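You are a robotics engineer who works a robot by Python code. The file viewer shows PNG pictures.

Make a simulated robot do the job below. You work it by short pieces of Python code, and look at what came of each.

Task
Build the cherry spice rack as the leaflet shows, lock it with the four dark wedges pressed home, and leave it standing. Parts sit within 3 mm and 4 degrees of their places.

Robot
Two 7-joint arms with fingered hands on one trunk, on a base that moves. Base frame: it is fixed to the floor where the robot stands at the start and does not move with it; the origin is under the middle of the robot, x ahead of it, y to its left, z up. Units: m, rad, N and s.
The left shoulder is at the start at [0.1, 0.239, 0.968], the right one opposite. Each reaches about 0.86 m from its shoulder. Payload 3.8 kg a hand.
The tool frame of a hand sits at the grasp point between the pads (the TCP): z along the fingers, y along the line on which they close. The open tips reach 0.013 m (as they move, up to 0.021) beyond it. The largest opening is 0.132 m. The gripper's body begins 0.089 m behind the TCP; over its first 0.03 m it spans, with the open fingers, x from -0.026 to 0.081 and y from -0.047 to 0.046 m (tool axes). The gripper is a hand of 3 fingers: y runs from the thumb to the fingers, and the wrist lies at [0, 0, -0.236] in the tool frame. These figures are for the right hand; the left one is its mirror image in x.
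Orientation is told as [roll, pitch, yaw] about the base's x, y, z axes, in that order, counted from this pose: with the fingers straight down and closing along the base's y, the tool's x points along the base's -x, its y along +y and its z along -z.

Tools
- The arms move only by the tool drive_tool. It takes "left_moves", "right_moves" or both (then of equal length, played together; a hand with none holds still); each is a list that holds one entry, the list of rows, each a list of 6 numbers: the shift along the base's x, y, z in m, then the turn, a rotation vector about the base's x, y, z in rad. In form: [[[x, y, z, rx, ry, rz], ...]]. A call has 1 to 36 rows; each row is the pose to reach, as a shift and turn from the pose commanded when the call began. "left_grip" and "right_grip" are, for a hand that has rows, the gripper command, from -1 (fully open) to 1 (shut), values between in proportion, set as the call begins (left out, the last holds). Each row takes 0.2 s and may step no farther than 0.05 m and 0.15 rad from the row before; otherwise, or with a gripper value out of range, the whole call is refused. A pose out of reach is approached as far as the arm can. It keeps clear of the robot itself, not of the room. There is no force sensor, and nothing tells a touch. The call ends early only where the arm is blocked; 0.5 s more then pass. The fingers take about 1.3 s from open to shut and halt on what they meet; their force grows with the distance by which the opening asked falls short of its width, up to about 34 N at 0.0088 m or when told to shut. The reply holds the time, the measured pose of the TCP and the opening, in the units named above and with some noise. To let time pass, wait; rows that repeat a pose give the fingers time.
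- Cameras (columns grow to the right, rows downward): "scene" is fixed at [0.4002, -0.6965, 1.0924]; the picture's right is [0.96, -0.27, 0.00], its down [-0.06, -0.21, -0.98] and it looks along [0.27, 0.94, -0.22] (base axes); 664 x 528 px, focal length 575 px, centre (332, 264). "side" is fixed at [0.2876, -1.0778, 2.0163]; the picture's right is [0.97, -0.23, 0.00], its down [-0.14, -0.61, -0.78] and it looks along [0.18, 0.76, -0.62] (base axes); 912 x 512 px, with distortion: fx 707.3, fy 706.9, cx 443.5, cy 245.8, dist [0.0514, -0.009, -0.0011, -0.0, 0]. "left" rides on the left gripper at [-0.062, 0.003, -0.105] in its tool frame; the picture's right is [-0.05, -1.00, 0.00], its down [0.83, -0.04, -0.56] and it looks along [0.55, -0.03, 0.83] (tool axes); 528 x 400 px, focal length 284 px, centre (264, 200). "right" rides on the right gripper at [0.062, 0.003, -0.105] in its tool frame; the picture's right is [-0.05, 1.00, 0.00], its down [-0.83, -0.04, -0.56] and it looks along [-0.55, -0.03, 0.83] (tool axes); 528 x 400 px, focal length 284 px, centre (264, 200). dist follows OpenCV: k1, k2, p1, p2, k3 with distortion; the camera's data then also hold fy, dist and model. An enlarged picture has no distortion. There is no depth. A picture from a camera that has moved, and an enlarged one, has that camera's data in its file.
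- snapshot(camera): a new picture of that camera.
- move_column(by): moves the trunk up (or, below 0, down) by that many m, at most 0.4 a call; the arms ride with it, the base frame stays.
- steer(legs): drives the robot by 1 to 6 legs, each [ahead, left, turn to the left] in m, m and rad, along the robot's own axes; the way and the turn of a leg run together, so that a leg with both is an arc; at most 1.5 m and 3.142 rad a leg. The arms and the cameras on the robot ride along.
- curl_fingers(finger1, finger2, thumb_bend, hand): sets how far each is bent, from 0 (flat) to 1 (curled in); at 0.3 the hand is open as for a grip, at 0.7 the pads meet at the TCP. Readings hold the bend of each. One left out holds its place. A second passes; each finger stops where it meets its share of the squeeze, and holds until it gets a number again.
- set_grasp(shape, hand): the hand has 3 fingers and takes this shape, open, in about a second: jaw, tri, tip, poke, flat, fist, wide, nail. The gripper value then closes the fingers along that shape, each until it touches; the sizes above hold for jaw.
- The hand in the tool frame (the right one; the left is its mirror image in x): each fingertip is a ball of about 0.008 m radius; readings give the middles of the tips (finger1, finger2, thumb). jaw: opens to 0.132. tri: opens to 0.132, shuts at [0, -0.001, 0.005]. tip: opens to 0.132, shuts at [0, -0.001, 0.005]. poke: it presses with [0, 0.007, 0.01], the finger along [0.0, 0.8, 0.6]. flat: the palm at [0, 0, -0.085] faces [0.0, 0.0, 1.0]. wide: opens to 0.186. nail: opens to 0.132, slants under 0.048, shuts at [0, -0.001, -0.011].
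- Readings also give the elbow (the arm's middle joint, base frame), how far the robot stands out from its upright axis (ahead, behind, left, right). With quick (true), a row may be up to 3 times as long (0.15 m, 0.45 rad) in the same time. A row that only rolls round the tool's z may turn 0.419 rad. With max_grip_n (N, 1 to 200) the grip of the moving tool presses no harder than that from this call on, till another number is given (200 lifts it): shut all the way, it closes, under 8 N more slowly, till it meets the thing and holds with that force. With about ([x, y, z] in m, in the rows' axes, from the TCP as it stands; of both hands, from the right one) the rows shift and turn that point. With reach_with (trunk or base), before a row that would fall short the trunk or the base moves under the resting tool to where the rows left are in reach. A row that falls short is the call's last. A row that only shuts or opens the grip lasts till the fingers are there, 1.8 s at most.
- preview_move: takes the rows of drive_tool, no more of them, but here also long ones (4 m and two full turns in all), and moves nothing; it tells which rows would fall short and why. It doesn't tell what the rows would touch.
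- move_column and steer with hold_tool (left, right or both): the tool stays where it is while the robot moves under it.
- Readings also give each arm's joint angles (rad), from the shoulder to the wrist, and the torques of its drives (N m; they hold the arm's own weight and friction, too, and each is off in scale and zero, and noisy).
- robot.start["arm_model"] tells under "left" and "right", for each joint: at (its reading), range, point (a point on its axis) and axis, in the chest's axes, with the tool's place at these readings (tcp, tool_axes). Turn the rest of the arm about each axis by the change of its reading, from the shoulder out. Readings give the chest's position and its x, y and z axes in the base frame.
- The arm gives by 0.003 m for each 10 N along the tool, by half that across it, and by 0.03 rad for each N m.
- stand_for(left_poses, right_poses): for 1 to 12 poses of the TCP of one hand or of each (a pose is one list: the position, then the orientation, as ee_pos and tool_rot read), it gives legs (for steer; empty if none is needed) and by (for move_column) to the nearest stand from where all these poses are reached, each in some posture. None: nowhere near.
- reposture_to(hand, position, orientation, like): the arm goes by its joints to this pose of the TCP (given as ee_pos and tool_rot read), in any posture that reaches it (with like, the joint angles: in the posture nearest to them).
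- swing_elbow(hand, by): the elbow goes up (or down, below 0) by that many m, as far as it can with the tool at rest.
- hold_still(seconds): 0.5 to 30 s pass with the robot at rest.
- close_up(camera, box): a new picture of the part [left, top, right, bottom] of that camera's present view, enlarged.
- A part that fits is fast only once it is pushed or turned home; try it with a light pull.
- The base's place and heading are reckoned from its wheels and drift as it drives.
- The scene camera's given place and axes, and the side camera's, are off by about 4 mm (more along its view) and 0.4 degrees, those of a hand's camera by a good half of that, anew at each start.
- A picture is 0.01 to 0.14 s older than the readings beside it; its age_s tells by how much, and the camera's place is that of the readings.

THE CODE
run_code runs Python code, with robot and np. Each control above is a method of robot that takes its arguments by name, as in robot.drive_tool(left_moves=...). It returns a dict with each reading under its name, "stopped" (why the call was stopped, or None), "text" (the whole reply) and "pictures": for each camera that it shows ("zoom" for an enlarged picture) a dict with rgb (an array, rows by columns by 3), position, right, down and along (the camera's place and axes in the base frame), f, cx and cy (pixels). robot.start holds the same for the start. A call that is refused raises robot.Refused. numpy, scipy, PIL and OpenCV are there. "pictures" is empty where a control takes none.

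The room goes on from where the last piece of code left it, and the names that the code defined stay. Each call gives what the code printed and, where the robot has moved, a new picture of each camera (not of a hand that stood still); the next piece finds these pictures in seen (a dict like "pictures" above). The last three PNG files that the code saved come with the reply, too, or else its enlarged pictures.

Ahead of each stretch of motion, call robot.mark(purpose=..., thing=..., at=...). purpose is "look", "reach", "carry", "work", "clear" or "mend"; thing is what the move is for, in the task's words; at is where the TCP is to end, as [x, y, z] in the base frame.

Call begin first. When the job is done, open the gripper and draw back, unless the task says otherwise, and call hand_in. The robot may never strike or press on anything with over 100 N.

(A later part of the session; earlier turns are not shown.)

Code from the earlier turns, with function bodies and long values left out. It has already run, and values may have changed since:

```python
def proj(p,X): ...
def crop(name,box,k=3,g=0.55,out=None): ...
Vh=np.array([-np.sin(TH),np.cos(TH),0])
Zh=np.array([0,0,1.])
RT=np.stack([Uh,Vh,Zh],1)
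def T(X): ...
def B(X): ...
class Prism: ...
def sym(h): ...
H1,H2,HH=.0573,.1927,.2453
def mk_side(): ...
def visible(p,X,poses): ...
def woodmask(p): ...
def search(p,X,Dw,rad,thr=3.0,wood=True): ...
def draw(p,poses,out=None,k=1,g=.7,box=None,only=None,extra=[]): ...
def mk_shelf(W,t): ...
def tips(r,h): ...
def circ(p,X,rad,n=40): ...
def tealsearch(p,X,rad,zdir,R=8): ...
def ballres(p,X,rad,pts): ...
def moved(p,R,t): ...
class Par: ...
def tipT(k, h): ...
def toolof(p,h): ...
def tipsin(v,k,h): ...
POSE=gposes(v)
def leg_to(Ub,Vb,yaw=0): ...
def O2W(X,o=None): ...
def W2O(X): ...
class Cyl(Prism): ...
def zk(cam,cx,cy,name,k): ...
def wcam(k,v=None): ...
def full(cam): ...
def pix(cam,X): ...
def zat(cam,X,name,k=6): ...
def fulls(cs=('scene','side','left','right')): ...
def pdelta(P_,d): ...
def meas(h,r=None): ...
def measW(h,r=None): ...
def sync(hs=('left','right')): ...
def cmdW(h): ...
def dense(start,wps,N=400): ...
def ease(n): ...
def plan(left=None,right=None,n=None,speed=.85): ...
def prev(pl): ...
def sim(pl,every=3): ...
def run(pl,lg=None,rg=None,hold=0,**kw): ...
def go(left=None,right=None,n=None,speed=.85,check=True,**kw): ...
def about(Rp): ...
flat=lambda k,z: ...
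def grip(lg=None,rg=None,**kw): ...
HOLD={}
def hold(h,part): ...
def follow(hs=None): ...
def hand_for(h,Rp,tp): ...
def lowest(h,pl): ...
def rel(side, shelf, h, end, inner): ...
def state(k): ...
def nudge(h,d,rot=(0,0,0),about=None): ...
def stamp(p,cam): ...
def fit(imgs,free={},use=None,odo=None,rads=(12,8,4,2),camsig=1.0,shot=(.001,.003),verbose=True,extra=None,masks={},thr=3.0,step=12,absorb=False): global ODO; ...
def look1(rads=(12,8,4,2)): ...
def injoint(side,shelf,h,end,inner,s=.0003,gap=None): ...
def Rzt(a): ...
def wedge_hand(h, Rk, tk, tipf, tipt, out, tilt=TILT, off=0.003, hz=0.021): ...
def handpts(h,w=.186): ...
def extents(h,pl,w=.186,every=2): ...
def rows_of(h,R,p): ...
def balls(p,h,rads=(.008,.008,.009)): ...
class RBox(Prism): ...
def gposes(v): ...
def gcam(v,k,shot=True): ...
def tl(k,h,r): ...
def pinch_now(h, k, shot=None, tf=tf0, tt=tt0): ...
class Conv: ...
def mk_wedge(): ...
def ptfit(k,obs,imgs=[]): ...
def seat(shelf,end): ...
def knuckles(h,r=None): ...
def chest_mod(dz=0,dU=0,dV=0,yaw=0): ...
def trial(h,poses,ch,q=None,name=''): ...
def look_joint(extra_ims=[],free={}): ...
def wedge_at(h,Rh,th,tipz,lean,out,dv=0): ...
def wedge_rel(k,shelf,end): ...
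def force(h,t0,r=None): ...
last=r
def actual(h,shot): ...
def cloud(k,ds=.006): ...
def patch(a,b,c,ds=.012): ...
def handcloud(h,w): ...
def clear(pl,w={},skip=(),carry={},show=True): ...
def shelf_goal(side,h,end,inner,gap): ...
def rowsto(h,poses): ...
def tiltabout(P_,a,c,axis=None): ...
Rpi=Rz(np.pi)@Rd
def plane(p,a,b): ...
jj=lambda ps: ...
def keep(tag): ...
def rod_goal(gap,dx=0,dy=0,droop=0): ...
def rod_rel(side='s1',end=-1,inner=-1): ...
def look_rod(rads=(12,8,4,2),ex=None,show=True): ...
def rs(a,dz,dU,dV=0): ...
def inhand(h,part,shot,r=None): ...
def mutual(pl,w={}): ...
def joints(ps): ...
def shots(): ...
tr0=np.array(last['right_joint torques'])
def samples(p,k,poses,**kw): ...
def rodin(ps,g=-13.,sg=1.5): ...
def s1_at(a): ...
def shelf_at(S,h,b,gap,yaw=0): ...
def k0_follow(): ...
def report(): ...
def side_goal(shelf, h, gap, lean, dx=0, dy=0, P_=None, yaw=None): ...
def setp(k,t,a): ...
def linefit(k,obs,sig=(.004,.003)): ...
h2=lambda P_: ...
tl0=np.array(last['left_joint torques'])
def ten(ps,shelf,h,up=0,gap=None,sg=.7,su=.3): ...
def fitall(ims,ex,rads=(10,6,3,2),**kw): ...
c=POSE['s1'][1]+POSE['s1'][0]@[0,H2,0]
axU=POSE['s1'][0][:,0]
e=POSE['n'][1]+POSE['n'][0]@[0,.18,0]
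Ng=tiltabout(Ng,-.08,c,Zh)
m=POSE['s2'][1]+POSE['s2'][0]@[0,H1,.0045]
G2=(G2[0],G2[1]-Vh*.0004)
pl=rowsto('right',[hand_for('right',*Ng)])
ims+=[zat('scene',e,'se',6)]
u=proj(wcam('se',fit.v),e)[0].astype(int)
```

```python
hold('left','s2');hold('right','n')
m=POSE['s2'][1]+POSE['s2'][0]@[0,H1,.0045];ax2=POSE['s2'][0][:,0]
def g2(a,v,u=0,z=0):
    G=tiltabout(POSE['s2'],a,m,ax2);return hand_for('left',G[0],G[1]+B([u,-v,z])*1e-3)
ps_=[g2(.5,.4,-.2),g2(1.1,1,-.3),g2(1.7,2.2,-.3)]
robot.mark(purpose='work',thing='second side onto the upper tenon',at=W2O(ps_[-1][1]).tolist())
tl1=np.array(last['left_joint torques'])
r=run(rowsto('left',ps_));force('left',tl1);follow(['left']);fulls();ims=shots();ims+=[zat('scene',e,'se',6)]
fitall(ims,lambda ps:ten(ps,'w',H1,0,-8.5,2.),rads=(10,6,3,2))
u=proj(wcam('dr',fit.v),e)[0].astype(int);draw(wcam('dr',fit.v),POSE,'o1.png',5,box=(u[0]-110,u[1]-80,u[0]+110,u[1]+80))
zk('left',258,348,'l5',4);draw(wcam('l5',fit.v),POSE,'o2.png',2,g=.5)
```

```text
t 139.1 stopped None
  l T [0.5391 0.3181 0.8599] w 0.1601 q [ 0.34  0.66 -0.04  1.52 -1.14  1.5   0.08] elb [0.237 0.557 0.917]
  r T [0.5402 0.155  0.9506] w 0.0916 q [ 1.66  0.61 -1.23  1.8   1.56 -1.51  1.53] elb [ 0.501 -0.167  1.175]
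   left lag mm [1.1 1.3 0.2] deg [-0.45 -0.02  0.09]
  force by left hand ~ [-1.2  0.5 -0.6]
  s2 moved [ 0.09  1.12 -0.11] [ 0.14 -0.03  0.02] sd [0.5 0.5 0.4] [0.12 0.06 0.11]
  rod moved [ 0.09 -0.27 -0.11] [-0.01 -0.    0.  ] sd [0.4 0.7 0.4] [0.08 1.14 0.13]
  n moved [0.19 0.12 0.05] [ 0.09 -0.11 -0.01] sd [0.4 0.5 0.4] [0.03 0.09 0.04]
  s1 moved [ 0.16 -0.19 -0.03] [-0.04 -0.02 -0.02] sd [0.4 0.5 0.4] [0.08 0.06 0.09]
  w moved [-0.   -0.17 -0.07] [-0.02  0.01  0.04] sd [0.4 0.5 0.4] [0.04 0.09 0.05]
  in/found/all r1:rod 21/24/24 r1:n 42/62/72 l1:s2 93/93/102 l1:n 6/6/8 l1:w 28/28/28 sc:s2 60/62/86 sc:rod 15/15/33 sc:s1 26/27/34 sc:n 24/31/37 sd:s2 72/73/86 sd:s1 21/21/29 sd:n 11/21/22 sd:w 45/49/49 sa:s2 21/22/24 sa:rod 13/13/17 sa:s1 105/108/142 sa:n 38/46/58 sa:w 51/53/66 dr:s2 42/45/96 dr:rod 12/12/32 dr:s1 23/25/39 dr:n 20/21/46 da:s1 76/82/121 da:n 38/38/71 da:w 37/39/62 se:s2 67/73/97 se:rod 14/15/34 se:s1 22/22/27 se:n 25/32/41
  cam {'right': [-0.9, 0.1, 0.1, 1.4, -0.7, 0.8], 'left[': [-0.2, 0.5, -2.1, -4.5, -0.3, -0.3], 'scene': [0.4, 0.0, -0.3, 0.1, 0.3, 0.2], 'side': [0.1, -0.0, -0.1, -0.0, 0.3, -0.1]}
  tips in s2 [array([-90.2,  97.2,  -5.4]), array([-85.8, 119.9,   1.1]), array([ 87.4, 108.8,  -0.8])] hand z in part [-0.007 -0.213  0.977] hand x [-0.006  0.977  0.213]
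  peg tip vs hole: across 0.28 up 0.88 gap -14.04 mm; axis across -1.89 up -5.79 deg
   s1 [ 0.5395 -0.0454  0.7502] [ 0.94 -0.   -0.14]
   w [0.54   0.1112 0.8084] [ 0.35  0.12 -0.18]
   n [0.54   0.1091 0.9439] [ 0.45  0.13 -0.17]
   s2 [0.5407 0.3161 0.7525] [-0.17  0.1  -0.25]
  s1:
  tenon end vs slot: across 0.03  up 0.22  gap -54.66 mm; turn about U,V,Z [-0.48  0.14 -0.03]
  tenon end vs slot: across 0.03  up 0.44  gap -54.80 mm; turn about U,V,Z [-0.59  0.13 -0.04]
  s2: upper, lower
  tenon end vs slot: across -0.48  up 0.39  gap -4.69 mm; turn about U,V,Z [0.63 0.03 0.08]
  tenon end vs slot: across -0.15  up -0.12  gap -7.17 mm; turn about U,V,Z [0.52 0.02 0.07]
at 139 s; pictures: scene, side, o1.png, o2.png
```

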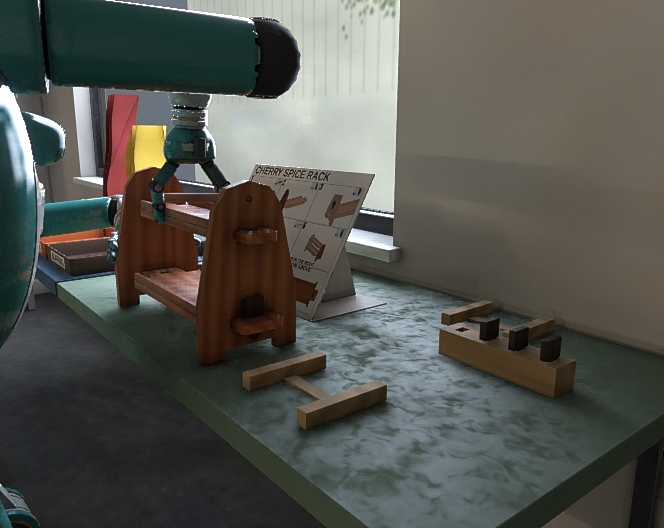

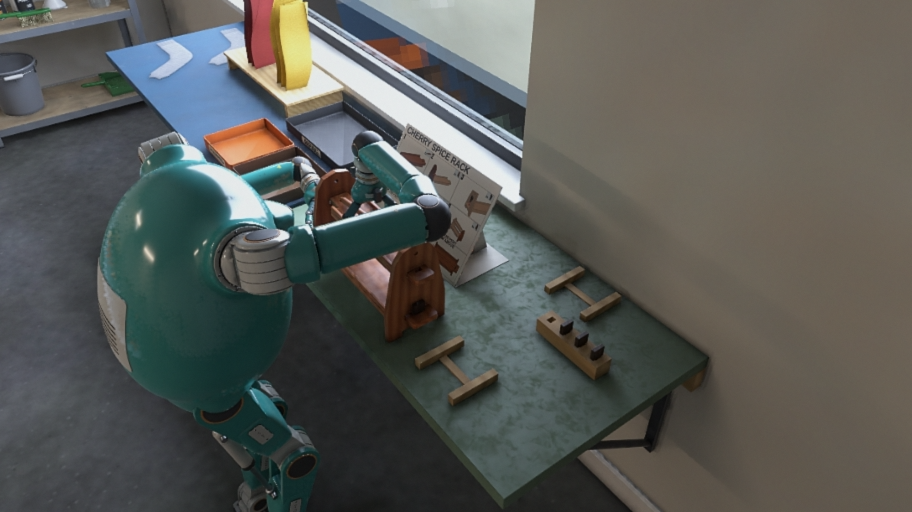

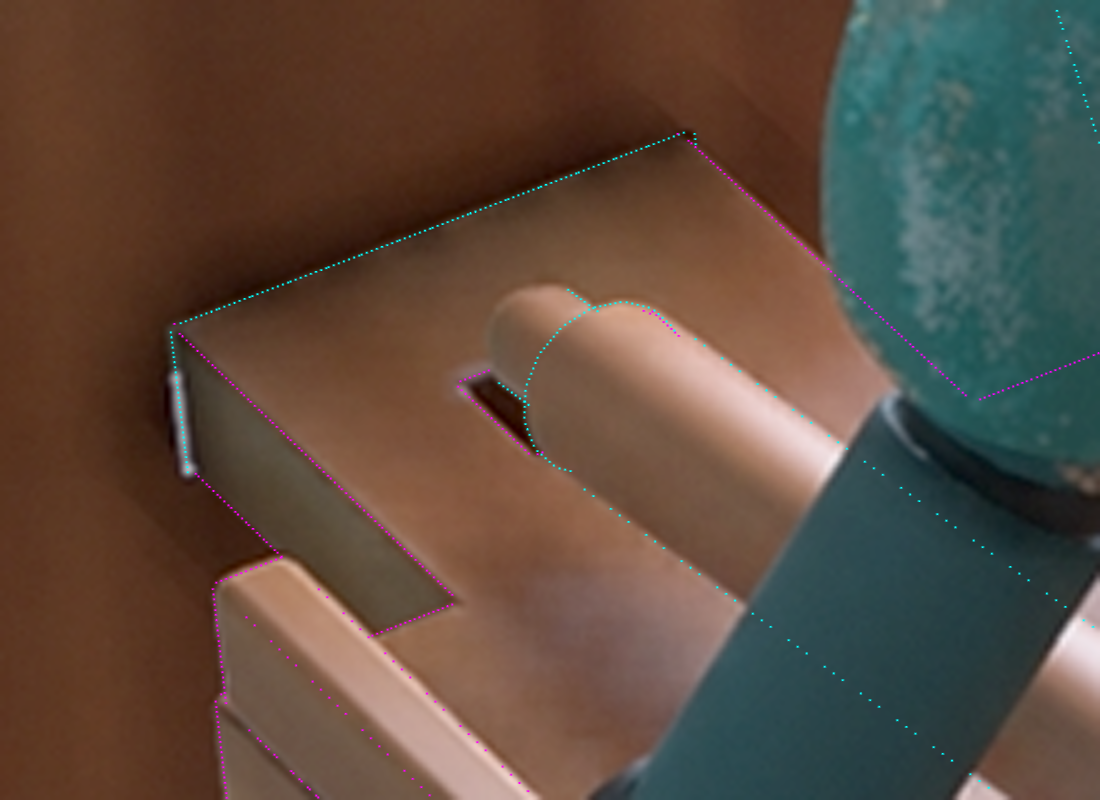

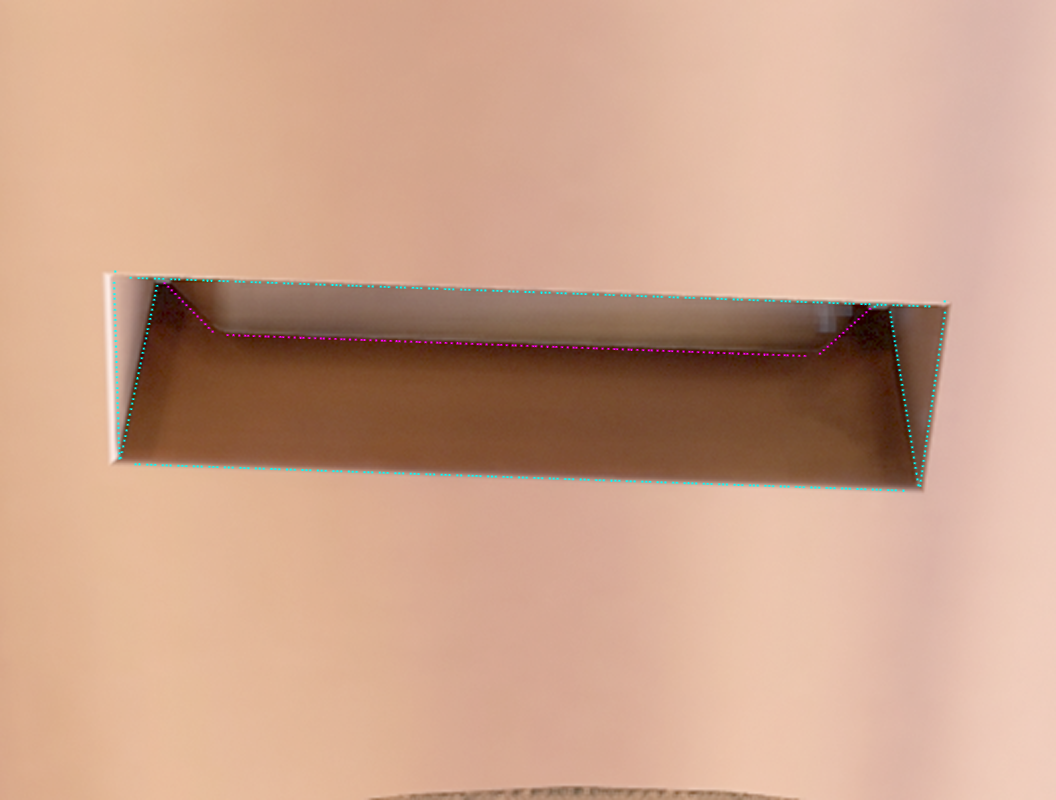

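```python
hold('left','s2')
tip=POSE['rod'][1]+POSE['rod'][0]@[0,.165,0];print('peg tip',T(tip),'face',T(POSE['s2'][1]+POSE['s2'][0]@[0,HH,.0075]))
ax=POSE['w'][0][:,1];R2,t2=POSE['s2']
G=tiltabout((R2,t2-ax*.030),.35,t2-ax*.03+Zh*.12,R2[:,0])
pl=plan(left=[hand_for('left',*G)],n=5)
robot.mark(purpose='work',thing='second side along both tenons',at=W2O(hand_for('left',*G)[1]).tolist())
r=run(pl);force('left',tl1);follow(['left']);fulls();ims=shots()
def in2(ps):return injoint('s2','n',H2,1,1)(ps)+injoint('s2','w',H1,1,1)(ps)
fitall(ims,in2,rads=(12,8,4,2))
tip=POSE['rod'][1]+POSE['rod'][0]@[0,.165,0];rod_rel('s2',1,1)
for i,c_ in enumerate(['l1','dr']):draw(wcam(c_,fit.v),POSE,'o%d.png'%(i+1),1.5)
```

```text
peg tip [0.5296 0.2727 0.9682] face [0.5412 0.3094 0.9978]
t 140.6 stopped None
  l T [0.5373 0.2872 0.8614] w 0.16 q [ 0.35  0.63 -0.08  1.58 -1.18  1.44  0.13] elb [0.24  0.553 0.91 ]
  r T [0.5402 0.155  0.9507] w 0.0916 q [ 1.66  0.61 -1.23  1.8   1.56 -1.51  1.53] elb [ 0.501 -0.167  1.175]
   left lag mm [-0.8  0.4  1.9] deg [ 0.06  0.01 -0.07]
  force by left hand ~ [-1.  -1.7 -0.9]
  s2 moved [-0.37  0.99  0.12] [ 0.8   0.04 -0.24] sd [0.5 0.5 0.4] [0.11 0.06 0.16]
  rod moved [-0.05  0.47 -0.14] [-0.   -0.   -0.02] sd [0.4 0.7 0.4] [0.09 1.14 0.13]
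  n moved [-0.01  0.51 -0.21] [ 0.01 -0.01  0.02] sd [0.4 0.5 0.4] [0.03 0.11 0.04]
  s1 moved [-0.13  0.11 -0.1 ] [-0.05  0.01  0.05] sd [0.4 0.5 0.4] [0.08 0.06 0.09]
  w moved [-0.15  0.18 -0.03] [0.01 0.   0.02] sd [0.4 0.5 0.4] [0.04 0.09 0.06]
  in/found/all r1:rod 21/24/24 r1:n 41/62/72 l1:s2 55/58/62 l1:n 13/14/14 l1:w 25/29/31 sc:s2 55/61/87 sc:rod 14/14/31 sc:s1 30/34/42 sc:n 21/29/32 sd:s2 63/64/80 sd:s1 24/25/33 sd:n 9/20/21 sd:w 38/39/40 sa:s2 21/26/27 sa:rod 13/13/17 sa:s1 101/104/142 sa:n 37/46/54 sa:w 49/50/60 dr:s2 38/41/93 dr:rod 10/10/32 dr:s1 28/30/51 dr:n 12/12/37 da:s1 76/82/122 da:n 36/38/70 da:w 36/39/62
  cam {'right': [-0.9, -0.1, 0.4, 1.8, -0.7, 0.8], 'left[': [0.2, 0.4, -0.7, -1.8, 0.5, -0.3], 'scene': [0.4, 0.1, -0.1, 0.1, 0.2, 0.2], 'side': [0.0, -0.1, -0.1, -0.0, 0.2, -0.1]}
  tips in s2 [array([-89.6,  97.7,  -5.9]), array([-85.6, 120. ,   1.1]), array([ 87.6, 109. ,  -0.9])] hand z in part [-0.006 -0.209  0.978] hand x [-0.006  0.978  0.209]
  peg tip vs hole: across 0.28 up 0.84 gap -13.88 mm; axis across -1.82 up -5.75 deg
   s1 [ 0.5393 -0.0453  0.7501] [ 0.89  0.   -0.09]
   w [0.5399 0.1113 0.8084] [ 0.36  0.13 -0.16]
   n [0.54   0.1096 0.9437] [ 0.46  0.13 -0.16]
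   s2 [0.5403 0.2878 0.7524] [ 0.98  0.15 -0.49]
  s1:
  tenon end vs slot: across 0.14  up 0.03  gap -54.42 mm; turn about U,V,Z [-0.42  0.12 -0.07]
  tenon end vs slot: across 0.03  up 0.42  gap -54.78 mm; turn about U,V,Z [-0.53  0.12 -0.07]
  s2: upper, lower
  tenon end vs slot: across -0.48  up -0.20  gap -37.34 mm; turn about U,V,Z [-0.51 -0.02  0.33]
  tenon end vs slot: across -0.20  up -0.53  gap -36.77 mm; turn about U,V,Z [-0.62 -0.02  0.33]
  peg tip vs hole: across -11.08 up -29.42 gap 3.58 mm; axis across -2.21 up -5.84 deg
at 141 s; pictures: scene, left, side, o1.png, o2.png
```

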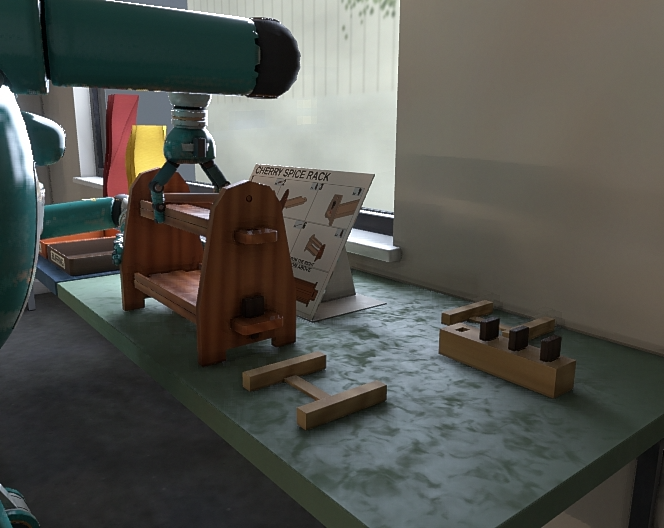

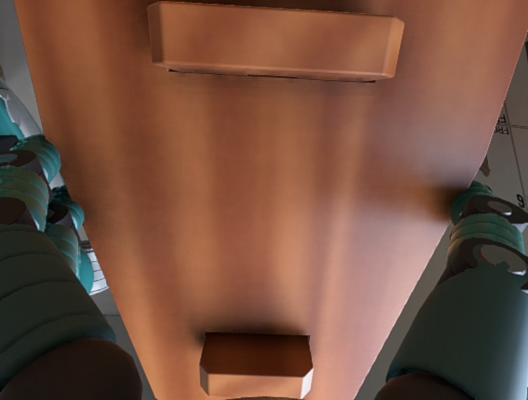

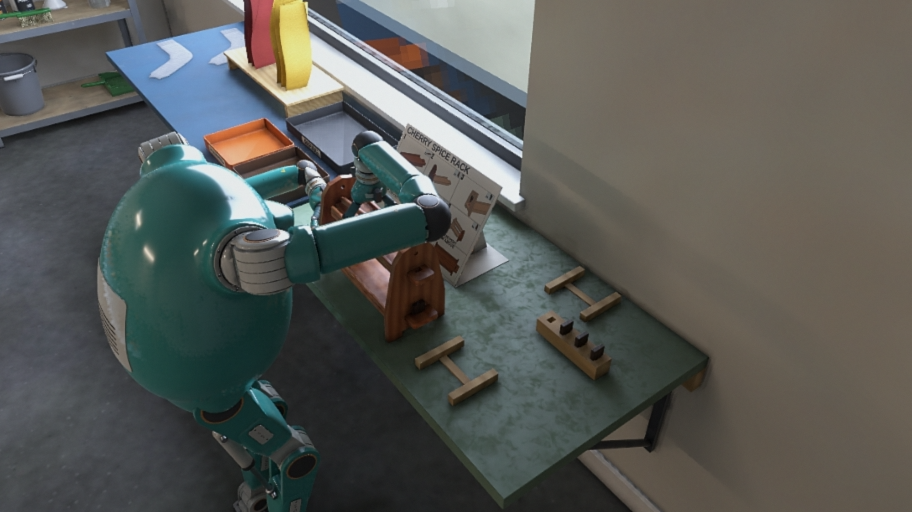

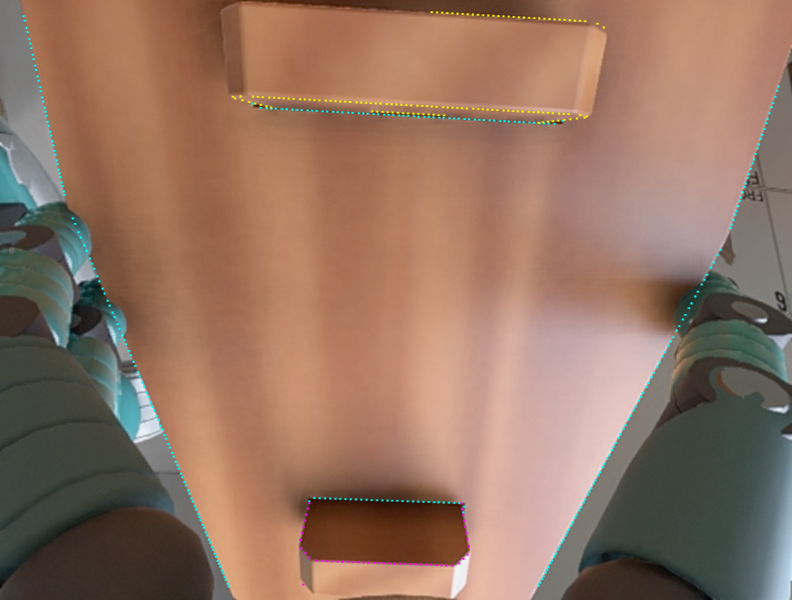

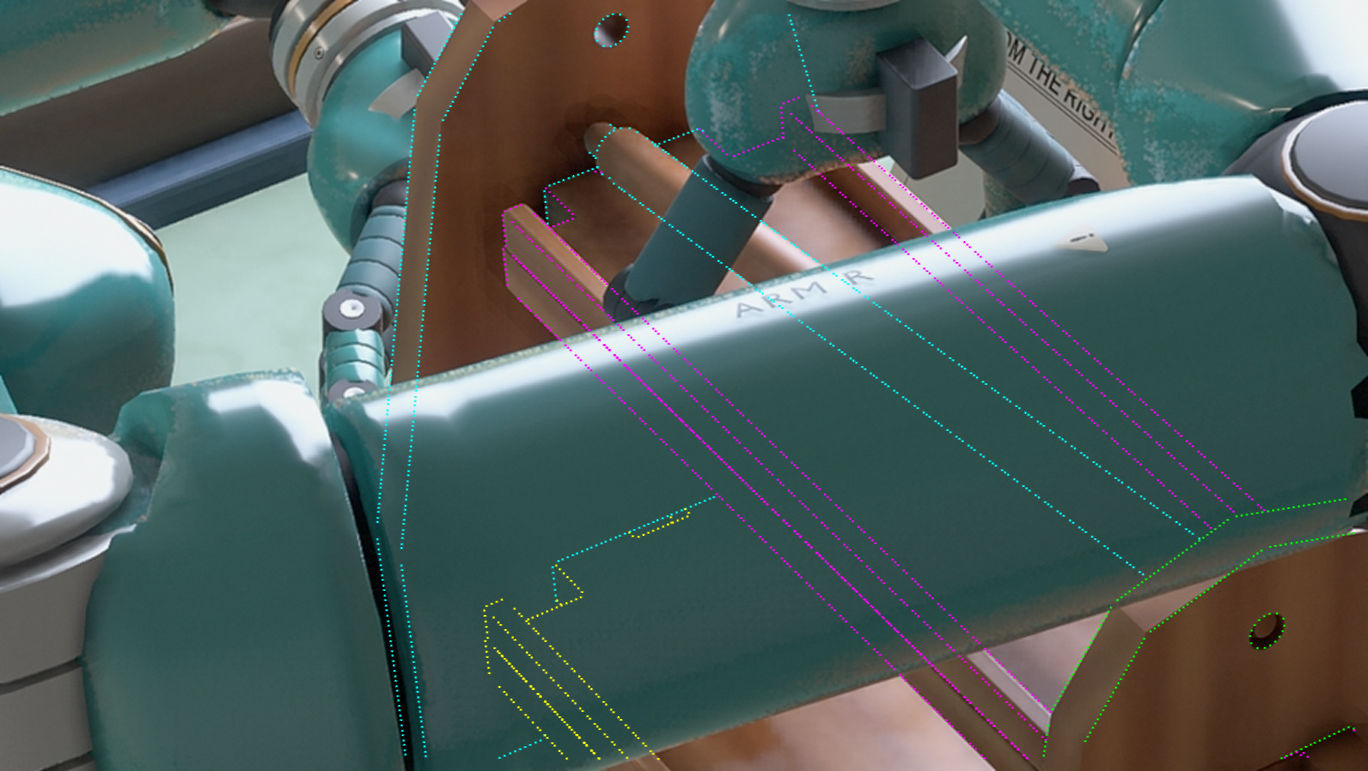

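```python
hold('left','s2')
Rr_,tr_=POSE['rod'];y=Rr_[:,1];x=np.cross(y,Zh);x/=np.linalg.norm(x);Rrd=np.stack([x,y,np.cross(x,y)],1);POSE['rod']=(Rrd,tr_)
Ra,ta=actual('right','r1');off=ta-cmdW('right')[1];print('actual-cmd',T(off)*1e3)
Rg=Rrd@RT.T@Rpi;pg=tr_+Rrd@[0,.045,0]-Rg@[0,-.0005,.0048]-np.clip(off,-.001,.001)
R,p=cmdW('right');print(T(pg-p)*1e3)
robot.mark(purpose='reach',thing='rod',at=W2O(pg).tolist())
r=grip(rg=-.3);HOLD.pop('right',None)
pl=plan(right=[(R,p+Zh*.012),(Rg,pg)],n=4);clear(pl,{'right':.12})
r=run(pl);fulls();ims=shots()
fitall(ims,in2,rads=(10,6,3,2));rod_rel('s2',1,1);inhand('right','rod','r1')
for i,c_ in enumerate(['r1','sc']):draw(wcam(c_,fit.v),POSE,'o%d.png'%(i+1),1.5)
```

```text
actual-cmd [-0.5248  1.5095 -1.9176]
[-6.5134  3.954  32.3213]
t 141.9 stopped None
  l T [0.537  0.2874 0.8609] w 0.1586 q [ 0.35  0.63 -0.08  1.58 -1.18  1.44  0.13] elb [0.24  0.553 0.91 ]
  r T [0.5384 0.1548 0.9509] w 0.1205 q [ 1.66  0.61 -1.23  1.8   1.56 -1.51  1.53] elb [ 0.502 -0.165  1.178]
   right [[0.0113, 0.0686, 0.0045], [-0.0126, 0.0693, 0.0054], [0.0007, -0.0705, 0.0041]] [0.33, 0.33, 0.34]
   r hand 4n 8n 8n 7n
   r arm 125 142 155 161
   end q [ 1.86  0.54 -1.34  1.71  1.71 -1.6   1.52] elb [ 0.5  -0.12  1.23] err 0.0000
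t 143.2 stopped None
  l T [0.5371 0.2873 0.861 ] w 0.1584 q [ 0.35  0.63 -0.08  1.58 -1.18  1.44  0.13] elb [0.24  0.553 0.91 ]
  r T [0.5338 0.157  0.9827] w 0.1206 q [ 1.79  0.51 -1.25  1.7   1.64 -1.68  1.54] elb [ 0.504 -0.118  1.208]
   right lag mm [ 0.6  0.2 -1.2] deg [-0.23 -0.07 -0.15]
  s2 moved [-0.32 -1.13 -0.5 ] [-0.65 -0.11 -0.12] sd [0.5 0.5 0.4] [0.11 0.06 0.16]
  rod moved [-0.24  1.68 -1.21] [-0.45  0.    0.18] sd [0.4 0.9 0.4] [0.08 1.14 0.13]
  n moved [-0.3   1.19 -0.36] [-0.1  -0.08  0.13] sd [0.4 0.5 0.4] [0.03 0.11 0.04]
  s1 moved [ 0.11 -0.06 -0.04] [-0.38 -0.02  0.03] sd [0.4 0.5 0.4] [0.08 0.06 0.09]
  w moved [-0.2   0.16 -0.25] [-0.08 -0.01  0.1 ] sd [0.4 0.5 0.4] [0.04 0.09 0.05]
  in/found/all r1:rod 20/24/24 r1:s1 16/16/16 r1:n 58/70/78 l1:s2 57/60/63 l1:n 13/13/13 l1:w 27/29/31 sc:s2 60/68/86 sc:rod 22/24/31 sc:s1 25/31/41 sc:n 24/32/32 sd:s2 61/63/80 sd:s1 20/20/33 sd:n 12/21/21 sd:w 37/38/40 sa:s2 19/24/26 sa:rod 16/16/17 sa:s1 96/99/142 sa:n 34/45/53 sa:w 46/48/60 dr:s2 32/34/92 dr:rod 6/6/32 dr:s1 44/48/54 dr:n 13/13/37 dr:w 5/9/24 da:rod 3/3/3 da:s1 75/82/119 da:n 44/47/70 da:w 37/40/62
  cam {'right': [-0.4, -0.5, 0.3, 1.6, 0.1, 0.4], 'left[': [-0.3, 1.0, -0.7, 0.7, -0.1, 1.1], 'scene': [0.5, 0.0, -0.2, 0.1, 0.1, 0.3], 'side': [-0.0, -0.1, -0.0, -0.0, 0.3, -0.1]}
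  tips in s2 [array([-89.6,  97.9,  -5.7]), array([-86.3, 121.4,   0.9]), array([ 87.7, 109. ,  -1.2])] hand z in part [-0.003 -0.219  0.976] hand x [-0.005  0.976  0.219]
  peg tip vs hole: across 0.53 up 0.91 gap -13.64 mm; axis across -1.98 up -5.82 deg
   s1 [ 0.5394 -0.0453  0.75  ] [ 0.51 -0.01 -0.06]
   w [0.5397 0.1115 0.8081] [ 0.29  0.12 -0.06]
   n [0.5397 0.1108 0.9434] [ 0.36  0.05 -0.03]
   s2 [0.54   0.2867 0.7519] [ 0.34  0.03 -0.61]
  s1:
  tenon end vs slot: across 0.21  up -0.24  gap -54.45 mm; turn about U,V,Z [-0.15  0.06  0.03]
  tenon end vs slot: across 0.09  up 0.17  gap -54.94 mm; turn about U,V,Z [-0.22  0.13  0.  ]
  s2: upper, lower
  tenon end vs slot: across -0.59  up -0.12  gap -37.50 mm; turn about U,V,Z [0.03 0.02 0.58]
  tenon end vs slot: across -0.40  up -0.24  gap -37.42 mm; turn about U,V,Z [-0.05  0.09  0.55]
  peg tip vs hole: across -11.07 up -31.56 gap 3.36 mm; axis across -2.52 up -5.65 deg
  tips in rod [array([70. , 53.9,  1.7]), array([70.6, 30. ,  0.7]), array([-69.1,  44.1,   2. ])] hand z in part [ 0.     0.002 -1.   ] hand x [0.006 1.    0.002]
at 143 s; pictures: scene, right, side, o1.png, o2.png
```

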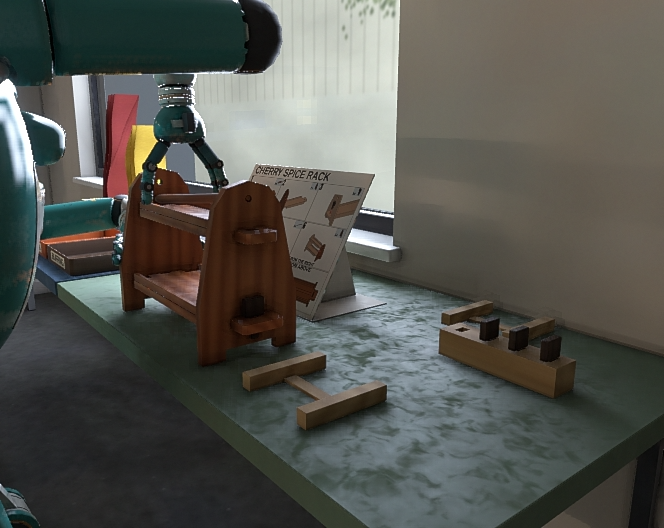

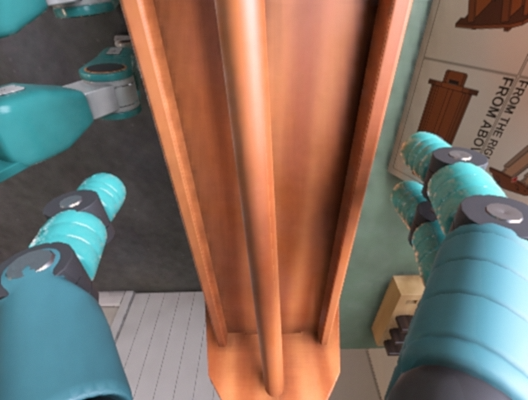

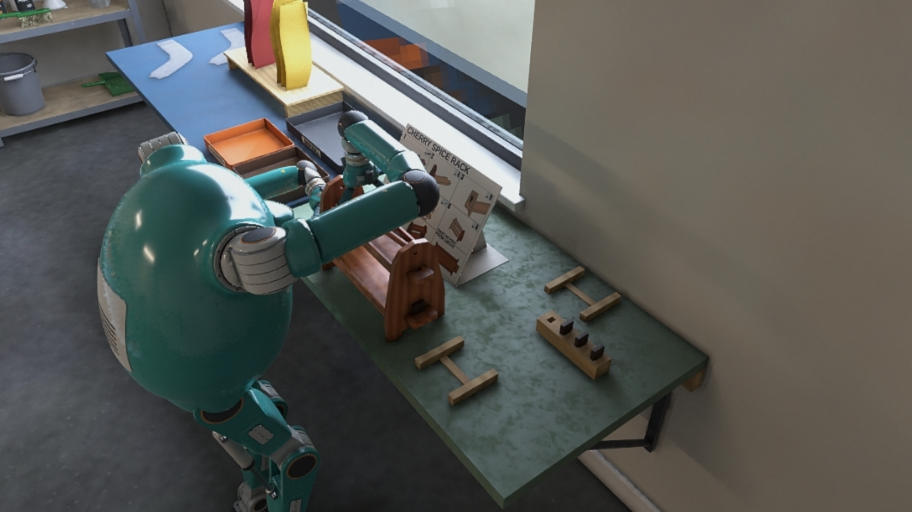

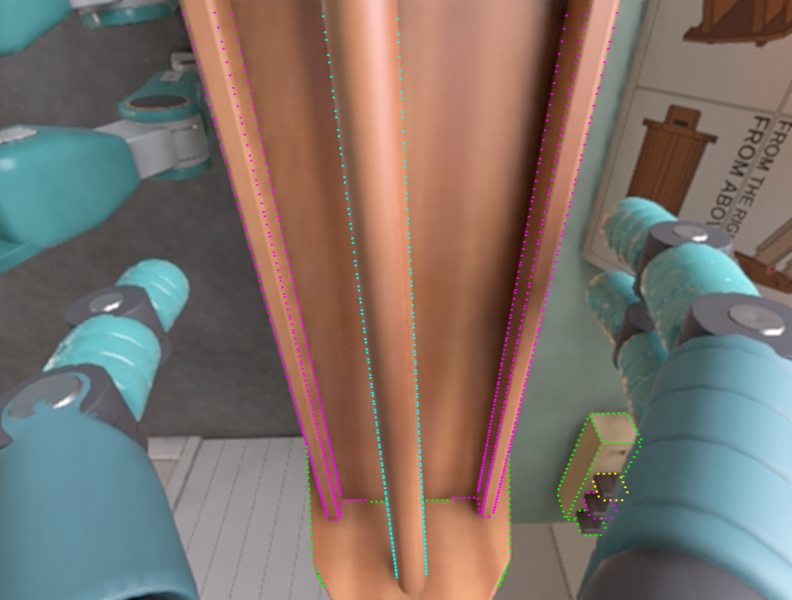

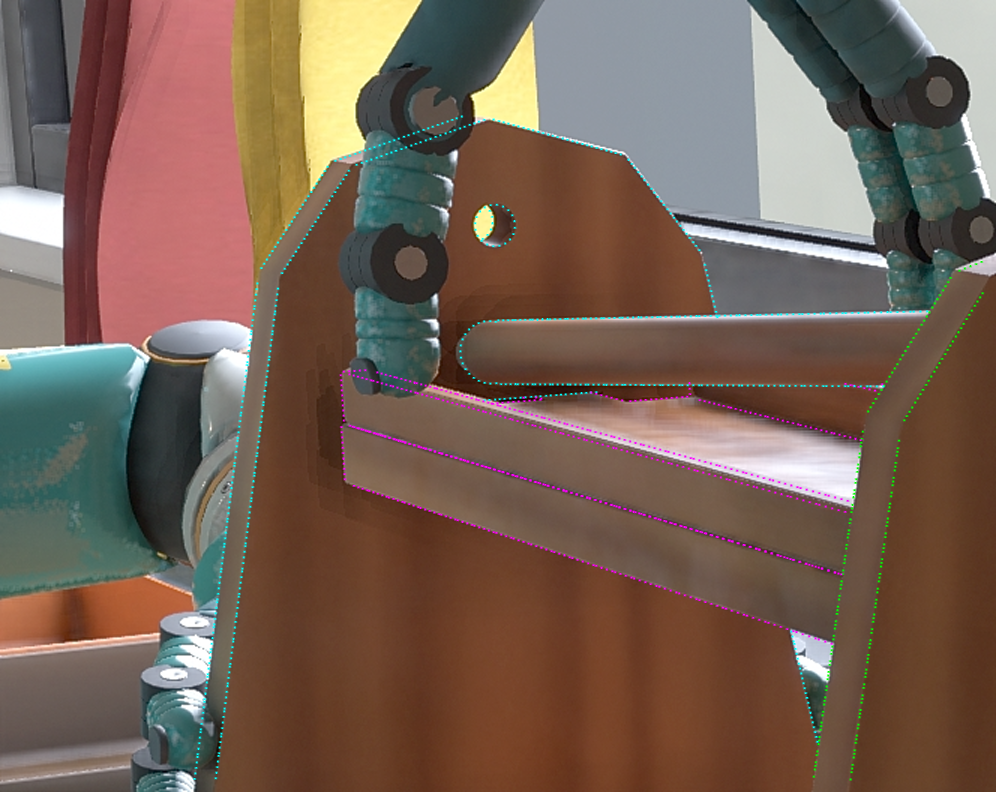

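```python
r=run(rowsto('right',[nudge('right',[-.4,0,-1.4])]),rg=1,max_grip_n=14)
r=grip(rg=1)
if r['right_grip_width']>.0155:r=grip(rg=1)
fulls();ims=shots()
fitall(ims,in2,rads=(10,6,3,2));rod_rel('s2',1,1);inhand('right','rod','r1')
for i,c_ in enumerate(['r1','sc']):draw(wcam(c_,fit.v),POSE,'o%d.png'%(i+1),1.5)
```

```text
t 144.0 stopped None
  l T [0.5371 0.2874 0.8611] w 0.1584 q [ 0.35  0.63 -0.08  1.58 -1.18  1.44  0.13] elb [0.24  0.553 0.91 ]
  r T [0.5334 0.1572 0.9823] w 0.1096 q [ 1.79  0.51 -1.25  1.7   1.64 -1.68  1.54] elb [ 0.504 -0.121  1.207]
   right lag mm [ 0.6  0.4 -0.2] deg [ 0.   -0.06 -0.15]
t 144.8 stopped None
  l T [0.5371 0.2874 0.861 ] w 0.1584 q [ 0.35  0.63 -0.08  1.58 -1.18  1.44  0.13] elb [0.24  0.553 0.91 ]
  r T [0.5337 0.1574 0.982 ] w 0.0904 q [ 1.79  0.51 -1.25  1.7   1.64 -1.68  1.54] elb [ 0.504 -0.121  1.207]
   right [[0.0125, 0.0505, 0.0044], [-0.0127, 0.0506, 0.0046], [-0.0001, -0.0562, 0.0049]] [0.44, 0.44, 0.41]
t 145.6 stopped None
  l T [0.5371 0.2874 0.861 ] w 0.1584 q [ 0.35  0.63 -0.08  1.58 -1.18  1.44  0.13] elb [0.24  0.553 0.91 ]
  r T [0.5337 0.1575 0.9821] w 0.07 q [ 1.79  0.51 -1.25  1.7   1.64 -1.68  1.54] elb [ 0.504 -0.121  1.207]
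   right [[0.0114, 0.0387, 0.0056], [-0.0121, 0.0392, 0.0047], [-0.0002, -0.0472, 0.005]] [0.51, 0.51, 0.47]
  s2 moved [-0.13 -0.08 -0.17] [-0.12  0.01  0.04] sd [0.5 0.5 0.4] [0.11 0.06 0.16]
  rod moved [ 0.03  0.24 -0.44] [-0.14 -0.    0.  ] sd [0.4 0.8 0.4] [0.08 1.14 0.14]
  n moved [-0.01  0.38 -0.13] [-0.01  0.02  0.01] sd [0.4 0.5 0.4] [0.03 0.11 0.05]
  s1 moved [ 0.01 -0.   -0.13] [-0.12  0.01  0.02] sd [0.4 0.5 0.4] [0.08 0.06 0.09]
  w moved [-0.04  0.13 -0.13] [ 0.01 -0.    0.02] sd [0.4 0.5 0.4] [0.04 0.09 0.05]
  in/found/all r1:rod 19/22/24 r1:s1 15/15/16 r1:n 55/62/78 l1:s2 53/60/63 l1:n 13/13/13 l1:w 24/28/30 sc:s2 52/56/86 sc:rod 18/21/31 sc:s1 27/34/41 sc:n 23/32/32 sd:s2 59/61/80 sd:s1 20/20/33 sd:n 11/21/21 sd:w 39/40/40 sa:s2 19/24/26 sa:rod 12/12/17 sa:s1 99/102/142 sa:n 37/46/53 sa:w 45/47/60 dr:s2 33/34/91 dr:rod 7/7/32 dr:s1 46/49/56 dr:n 13/13/37 dr:w 3/8/24 da:rod 3/3/3 da:s1 76/82/119 da:n 44/48/70 da:w 36/40/62
  cam {'right': [-0.6, -0.4, 0.4, 0.5, -0.3, 0.1], 'left[': [-0.3, 1.0, -0.9, 0.1, -0.2, 0.8], 'scene': [0.4, 0.1, -0.1, -0.0, 0.2, 0.2], 'side': [-0.0, -0.1, -0.1, -0.0, 0.3, -0.1]}
  tips in s2 [array([-89.5,  98. ,  -5.7]), array([-86.2, 121.5,   0.9]), array([ 87.7, 109.1,  -1.1])] hand z in part [-0.004 -0.22   0.975] hand x [-0.005  0.975  0.22 ]
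  peg tip vs hole: across 0.52 up 0.99 gap -13.87 mm; axis across -1.96 up -5.84 deg
   s1 [ 0.5395 -0.0453  0.7499] [ 0.39 -0.   -0.04]
   w [0.5397 0.1116 0.808 ] [ 0.29  0.12 -0.04]
   n [0.5397 0.1112 0.9432] [ 0.36  0.07 -0.03]
   s2 [0.5398 0.2866 0.7517] [ 0.22  0.04 -0.57]
  s1:
  tenon end vs slot: across 0.17  up -0.32  gap -54.48 mm; turn about U,V,Z [-0.03  0.08  0.01]
  tenon end vs slot: across 0.11  up 0.04  gap -54.93 mm; turn about U,V,Z [-0.09  0.12  0.  ]
  s2: upper, lower
  tenon end vs slot: across -0.50  up -0.03  gap -37.55 mm; turn about U,V,Z [0.14 0.03 0.54]
  tenon end vs slot: across -0.38  up -0.12  gap -37.51 mm; turn about U,V,Z [0.08 0.08 0.53]
  peg tip vs hole: across -10.95 up -32.27 gap 3.51 mm; axis across -2.48 up -5.67 deg
  tips in rod [array([39.8, 54.1, -0.7]), array([40.2, 30.6,  0. ]), array([-46.1,  43. ,  -0.1])] hand z in part [-0.     0.009 -1.   ] hand x [0.006 1.    0.009]
at 147 s; pictures: scene, right, side, o1.png, o2.png
```

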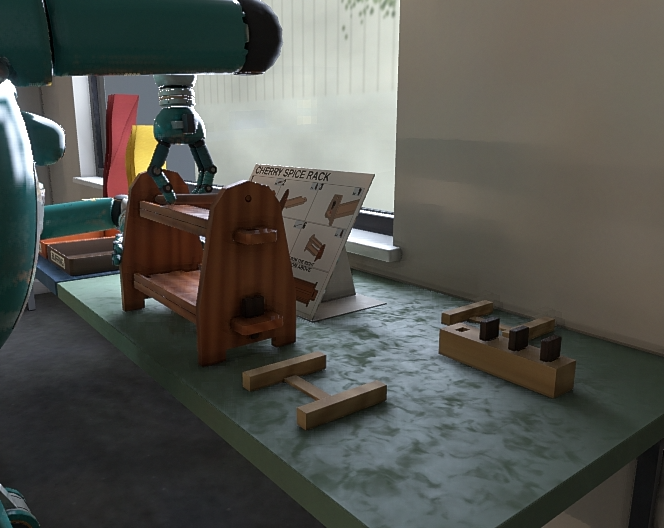

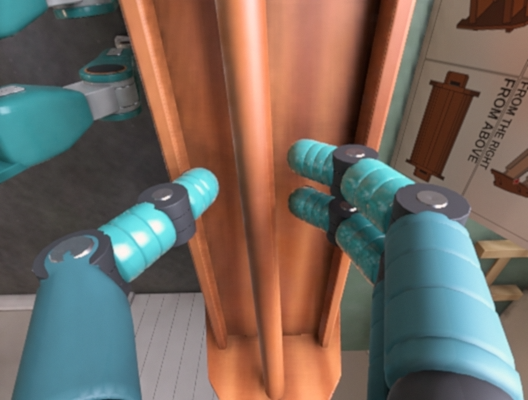

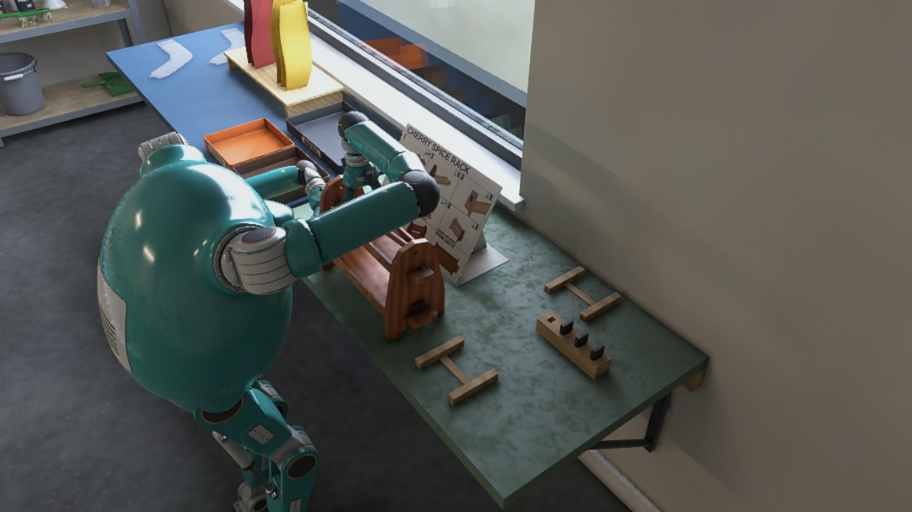

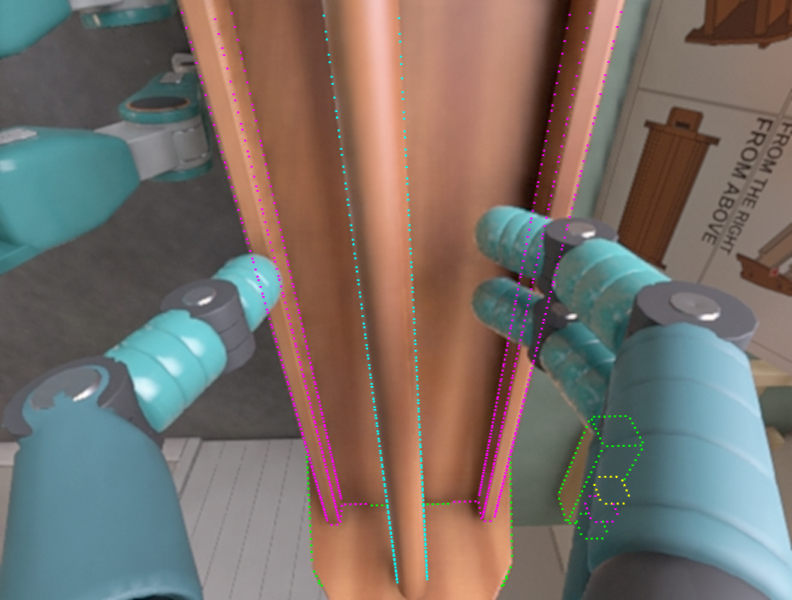

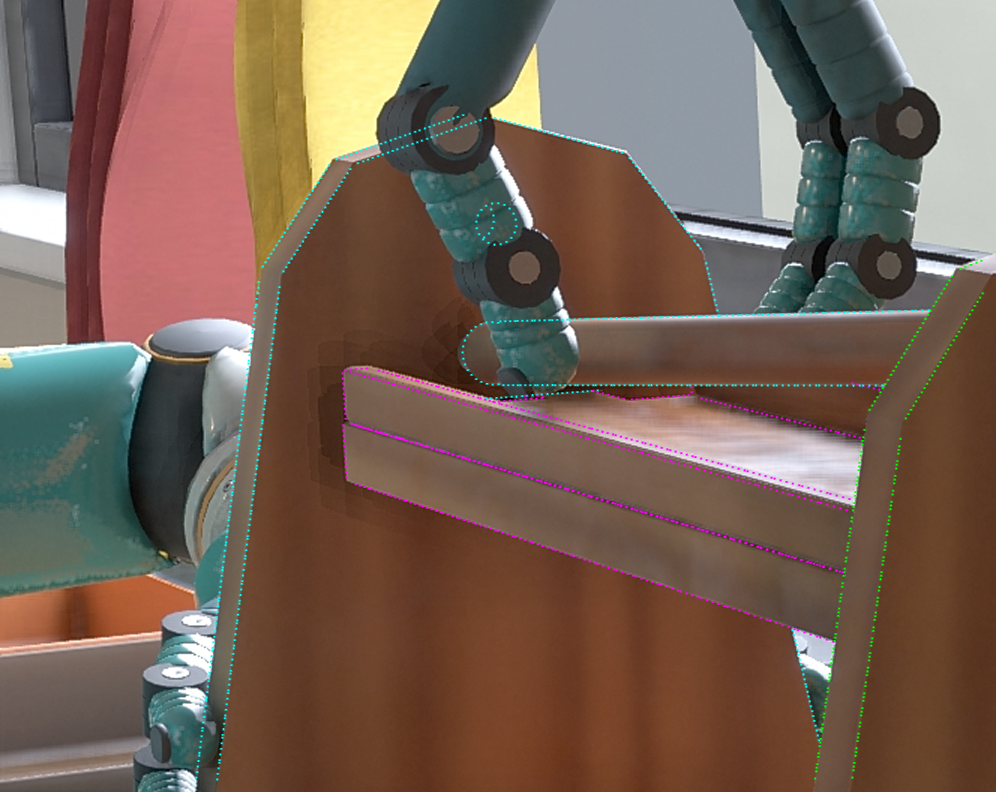

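```python
r=grip(rg=.91,max_grip_n=200)
fulls();ims=shots()
fitall(ims,in2,rads=(10,6,3,2));rod_rel('s2',1,1);inhand('right','rod','r1')
for i,c_ in enumerate(['r1','sc']):draw(wcam(c_,fit.v),POSE,'o%d.png'%(i+1),1.5)
```

```text
t 148.1 stopped None
  l T [0.5372 0.2873 0.8611] w 0.1583 q [ 0.35  0.63 -0.08  1.58 -1.18  1.44  0.13] elb [0.24  0.553 0.91 ]
  r T [0.5337 0.1574 0.982 ] w 0.012 q [ 1.79  0.51 -1.25  1.7   1.64 -1.68  1.54] elb [ 0.504 -0.121  1.207]
   right [[0.012, 0.0124, 0.0046], [-0.0119, 0.0122, 0.0051], [-0.0008, -0.0158, 0.0031]] [0.68, 0.68, 0.65]
  s2 moved [-0.04 -0.04 -0.02] [ 0.01 -0.    0.02] sd [0.5 0.5 0.4] [0.11 0.06 0.16]
  rod moved [-0.21  0.15  0.53] [0.23 0.02 0.08] sd [0.4 0.7 0.4] [0.07 1.14 0.13]
  n moved [-0.   -0.01 -0.1 ] [ 0.01 -0.03  0.01] sd [0.4 0.5 0.4] [0.03 0.11 0.05]
  s1 moved [-0.06 -0.01 -0.08] [0.   0.02 0.01] sd [0.4 0.5 0.4] [0.08 0.06 0.09]
  w moved [-0.07 -0.02 -0.07] [ 0.    0.01 -0.02] sd [0.4 0.5 0.4] [0.04 0.09 0.05]
  in/found/all r1:rod 19/21/24 r1:s1 15/15/16 r1:n 46/53/78 l1:s2 53/59/63 l1:n 13/13/13 l1:w 24/28/30 sc:s2 58/63/86 sc:rod 21/24/31 sc:s1 27/34/41 sc:n 24/32/32 sd:s2 57/58/80 sd:s1 21/21/33 sd:n 11/21/21 sd:w 37/39/40 sa:s2 19/23/25 sa:rod 12/13/17 sa:s1 99/102/142 sa:n 37/46/53 sa:w 47/48/60 dr:s2 33/35/92 dr:rod 12/12/32 dr:s1 44/49/56 dr:n 12/12/37 dr:w 4/9/24 da:rod 3/3/3 da:s1 78/84/119 da:n 44/46/70 da:w 37/40/62
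  cam {'right': [-0.5, -0.5, 0.5, 0.2, -0.5, 0.1], 'left[': [-0.3, 1.0, -0.9, 0.4, -0.3, 1.2], 'scene': [0.4, 0.1, -0.1, -0.1, 0.2, 0.3], 'side': [-0.0, -0.1, -0.1, -0.0, 0.3, -0.2]}
  tips in s2 [array([-89.4,  98. ,  -5.8]), array([-86.1, 121.4,   0.8]), array([ 86.9, 110. ,  -1.4])] hand z in part [-0.004 -0.22   0.975] hand x [-0.005  0.975  0.22 ]
  peg tip vs hole: across 0.52 up 0.95 gap -13.76 mm; axis across -2.03 up -5.62 deg
   s1 [ 0.5394 -0.0454  0.7498] [ 0.39  0.02 -0.03]
   w [0.5396 0.1116 0.8079] [ 0.3   0.13 -0.05]
   n [0.5397 0.1112 0.9431] [ 0.36  0.04 -0.02]
   s2 [0.5398 0.2866 0.7517] [ 0.22  0.04 -0.54]
  s1:
  tenon end vs slot: across 0.18  up -0.37  gap -54.48 mm; turn about U,V,Z [-0.03  0.02  0.02]
  tenon end vs slot: across 0.02  up 0.04  gap -54.95 mm; turn about U,V,Z [-0.09  0.11 -0.02]
  s2: upper, lower
  tenon end vs slot: across -0.48  up -0.10  gap -37.60 mm; turn about U,V,Z [ 0.14 -0.    0.53]
  tenon end vs slot: across -0.34  up -0.17  gap -37.53 mm; turn about U,V,Z [0.07 0.09 0.49]
  peg tip vs hole: across -11.35 up -31.07 gap 3.24 mm; axis across -2.54 up -5.46 deg
  tips in rod [array([13.9, 54.7, -0.6]), array([13.5, 30.8, -1.2]), array([-14.4,  42.1,   0.8])] hand z in part [-0.     0.005 -1.   ] hand x [0.007 1.    0.005]
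at 148 s; pictures: scene, right, side, o1.png, o2.png
```

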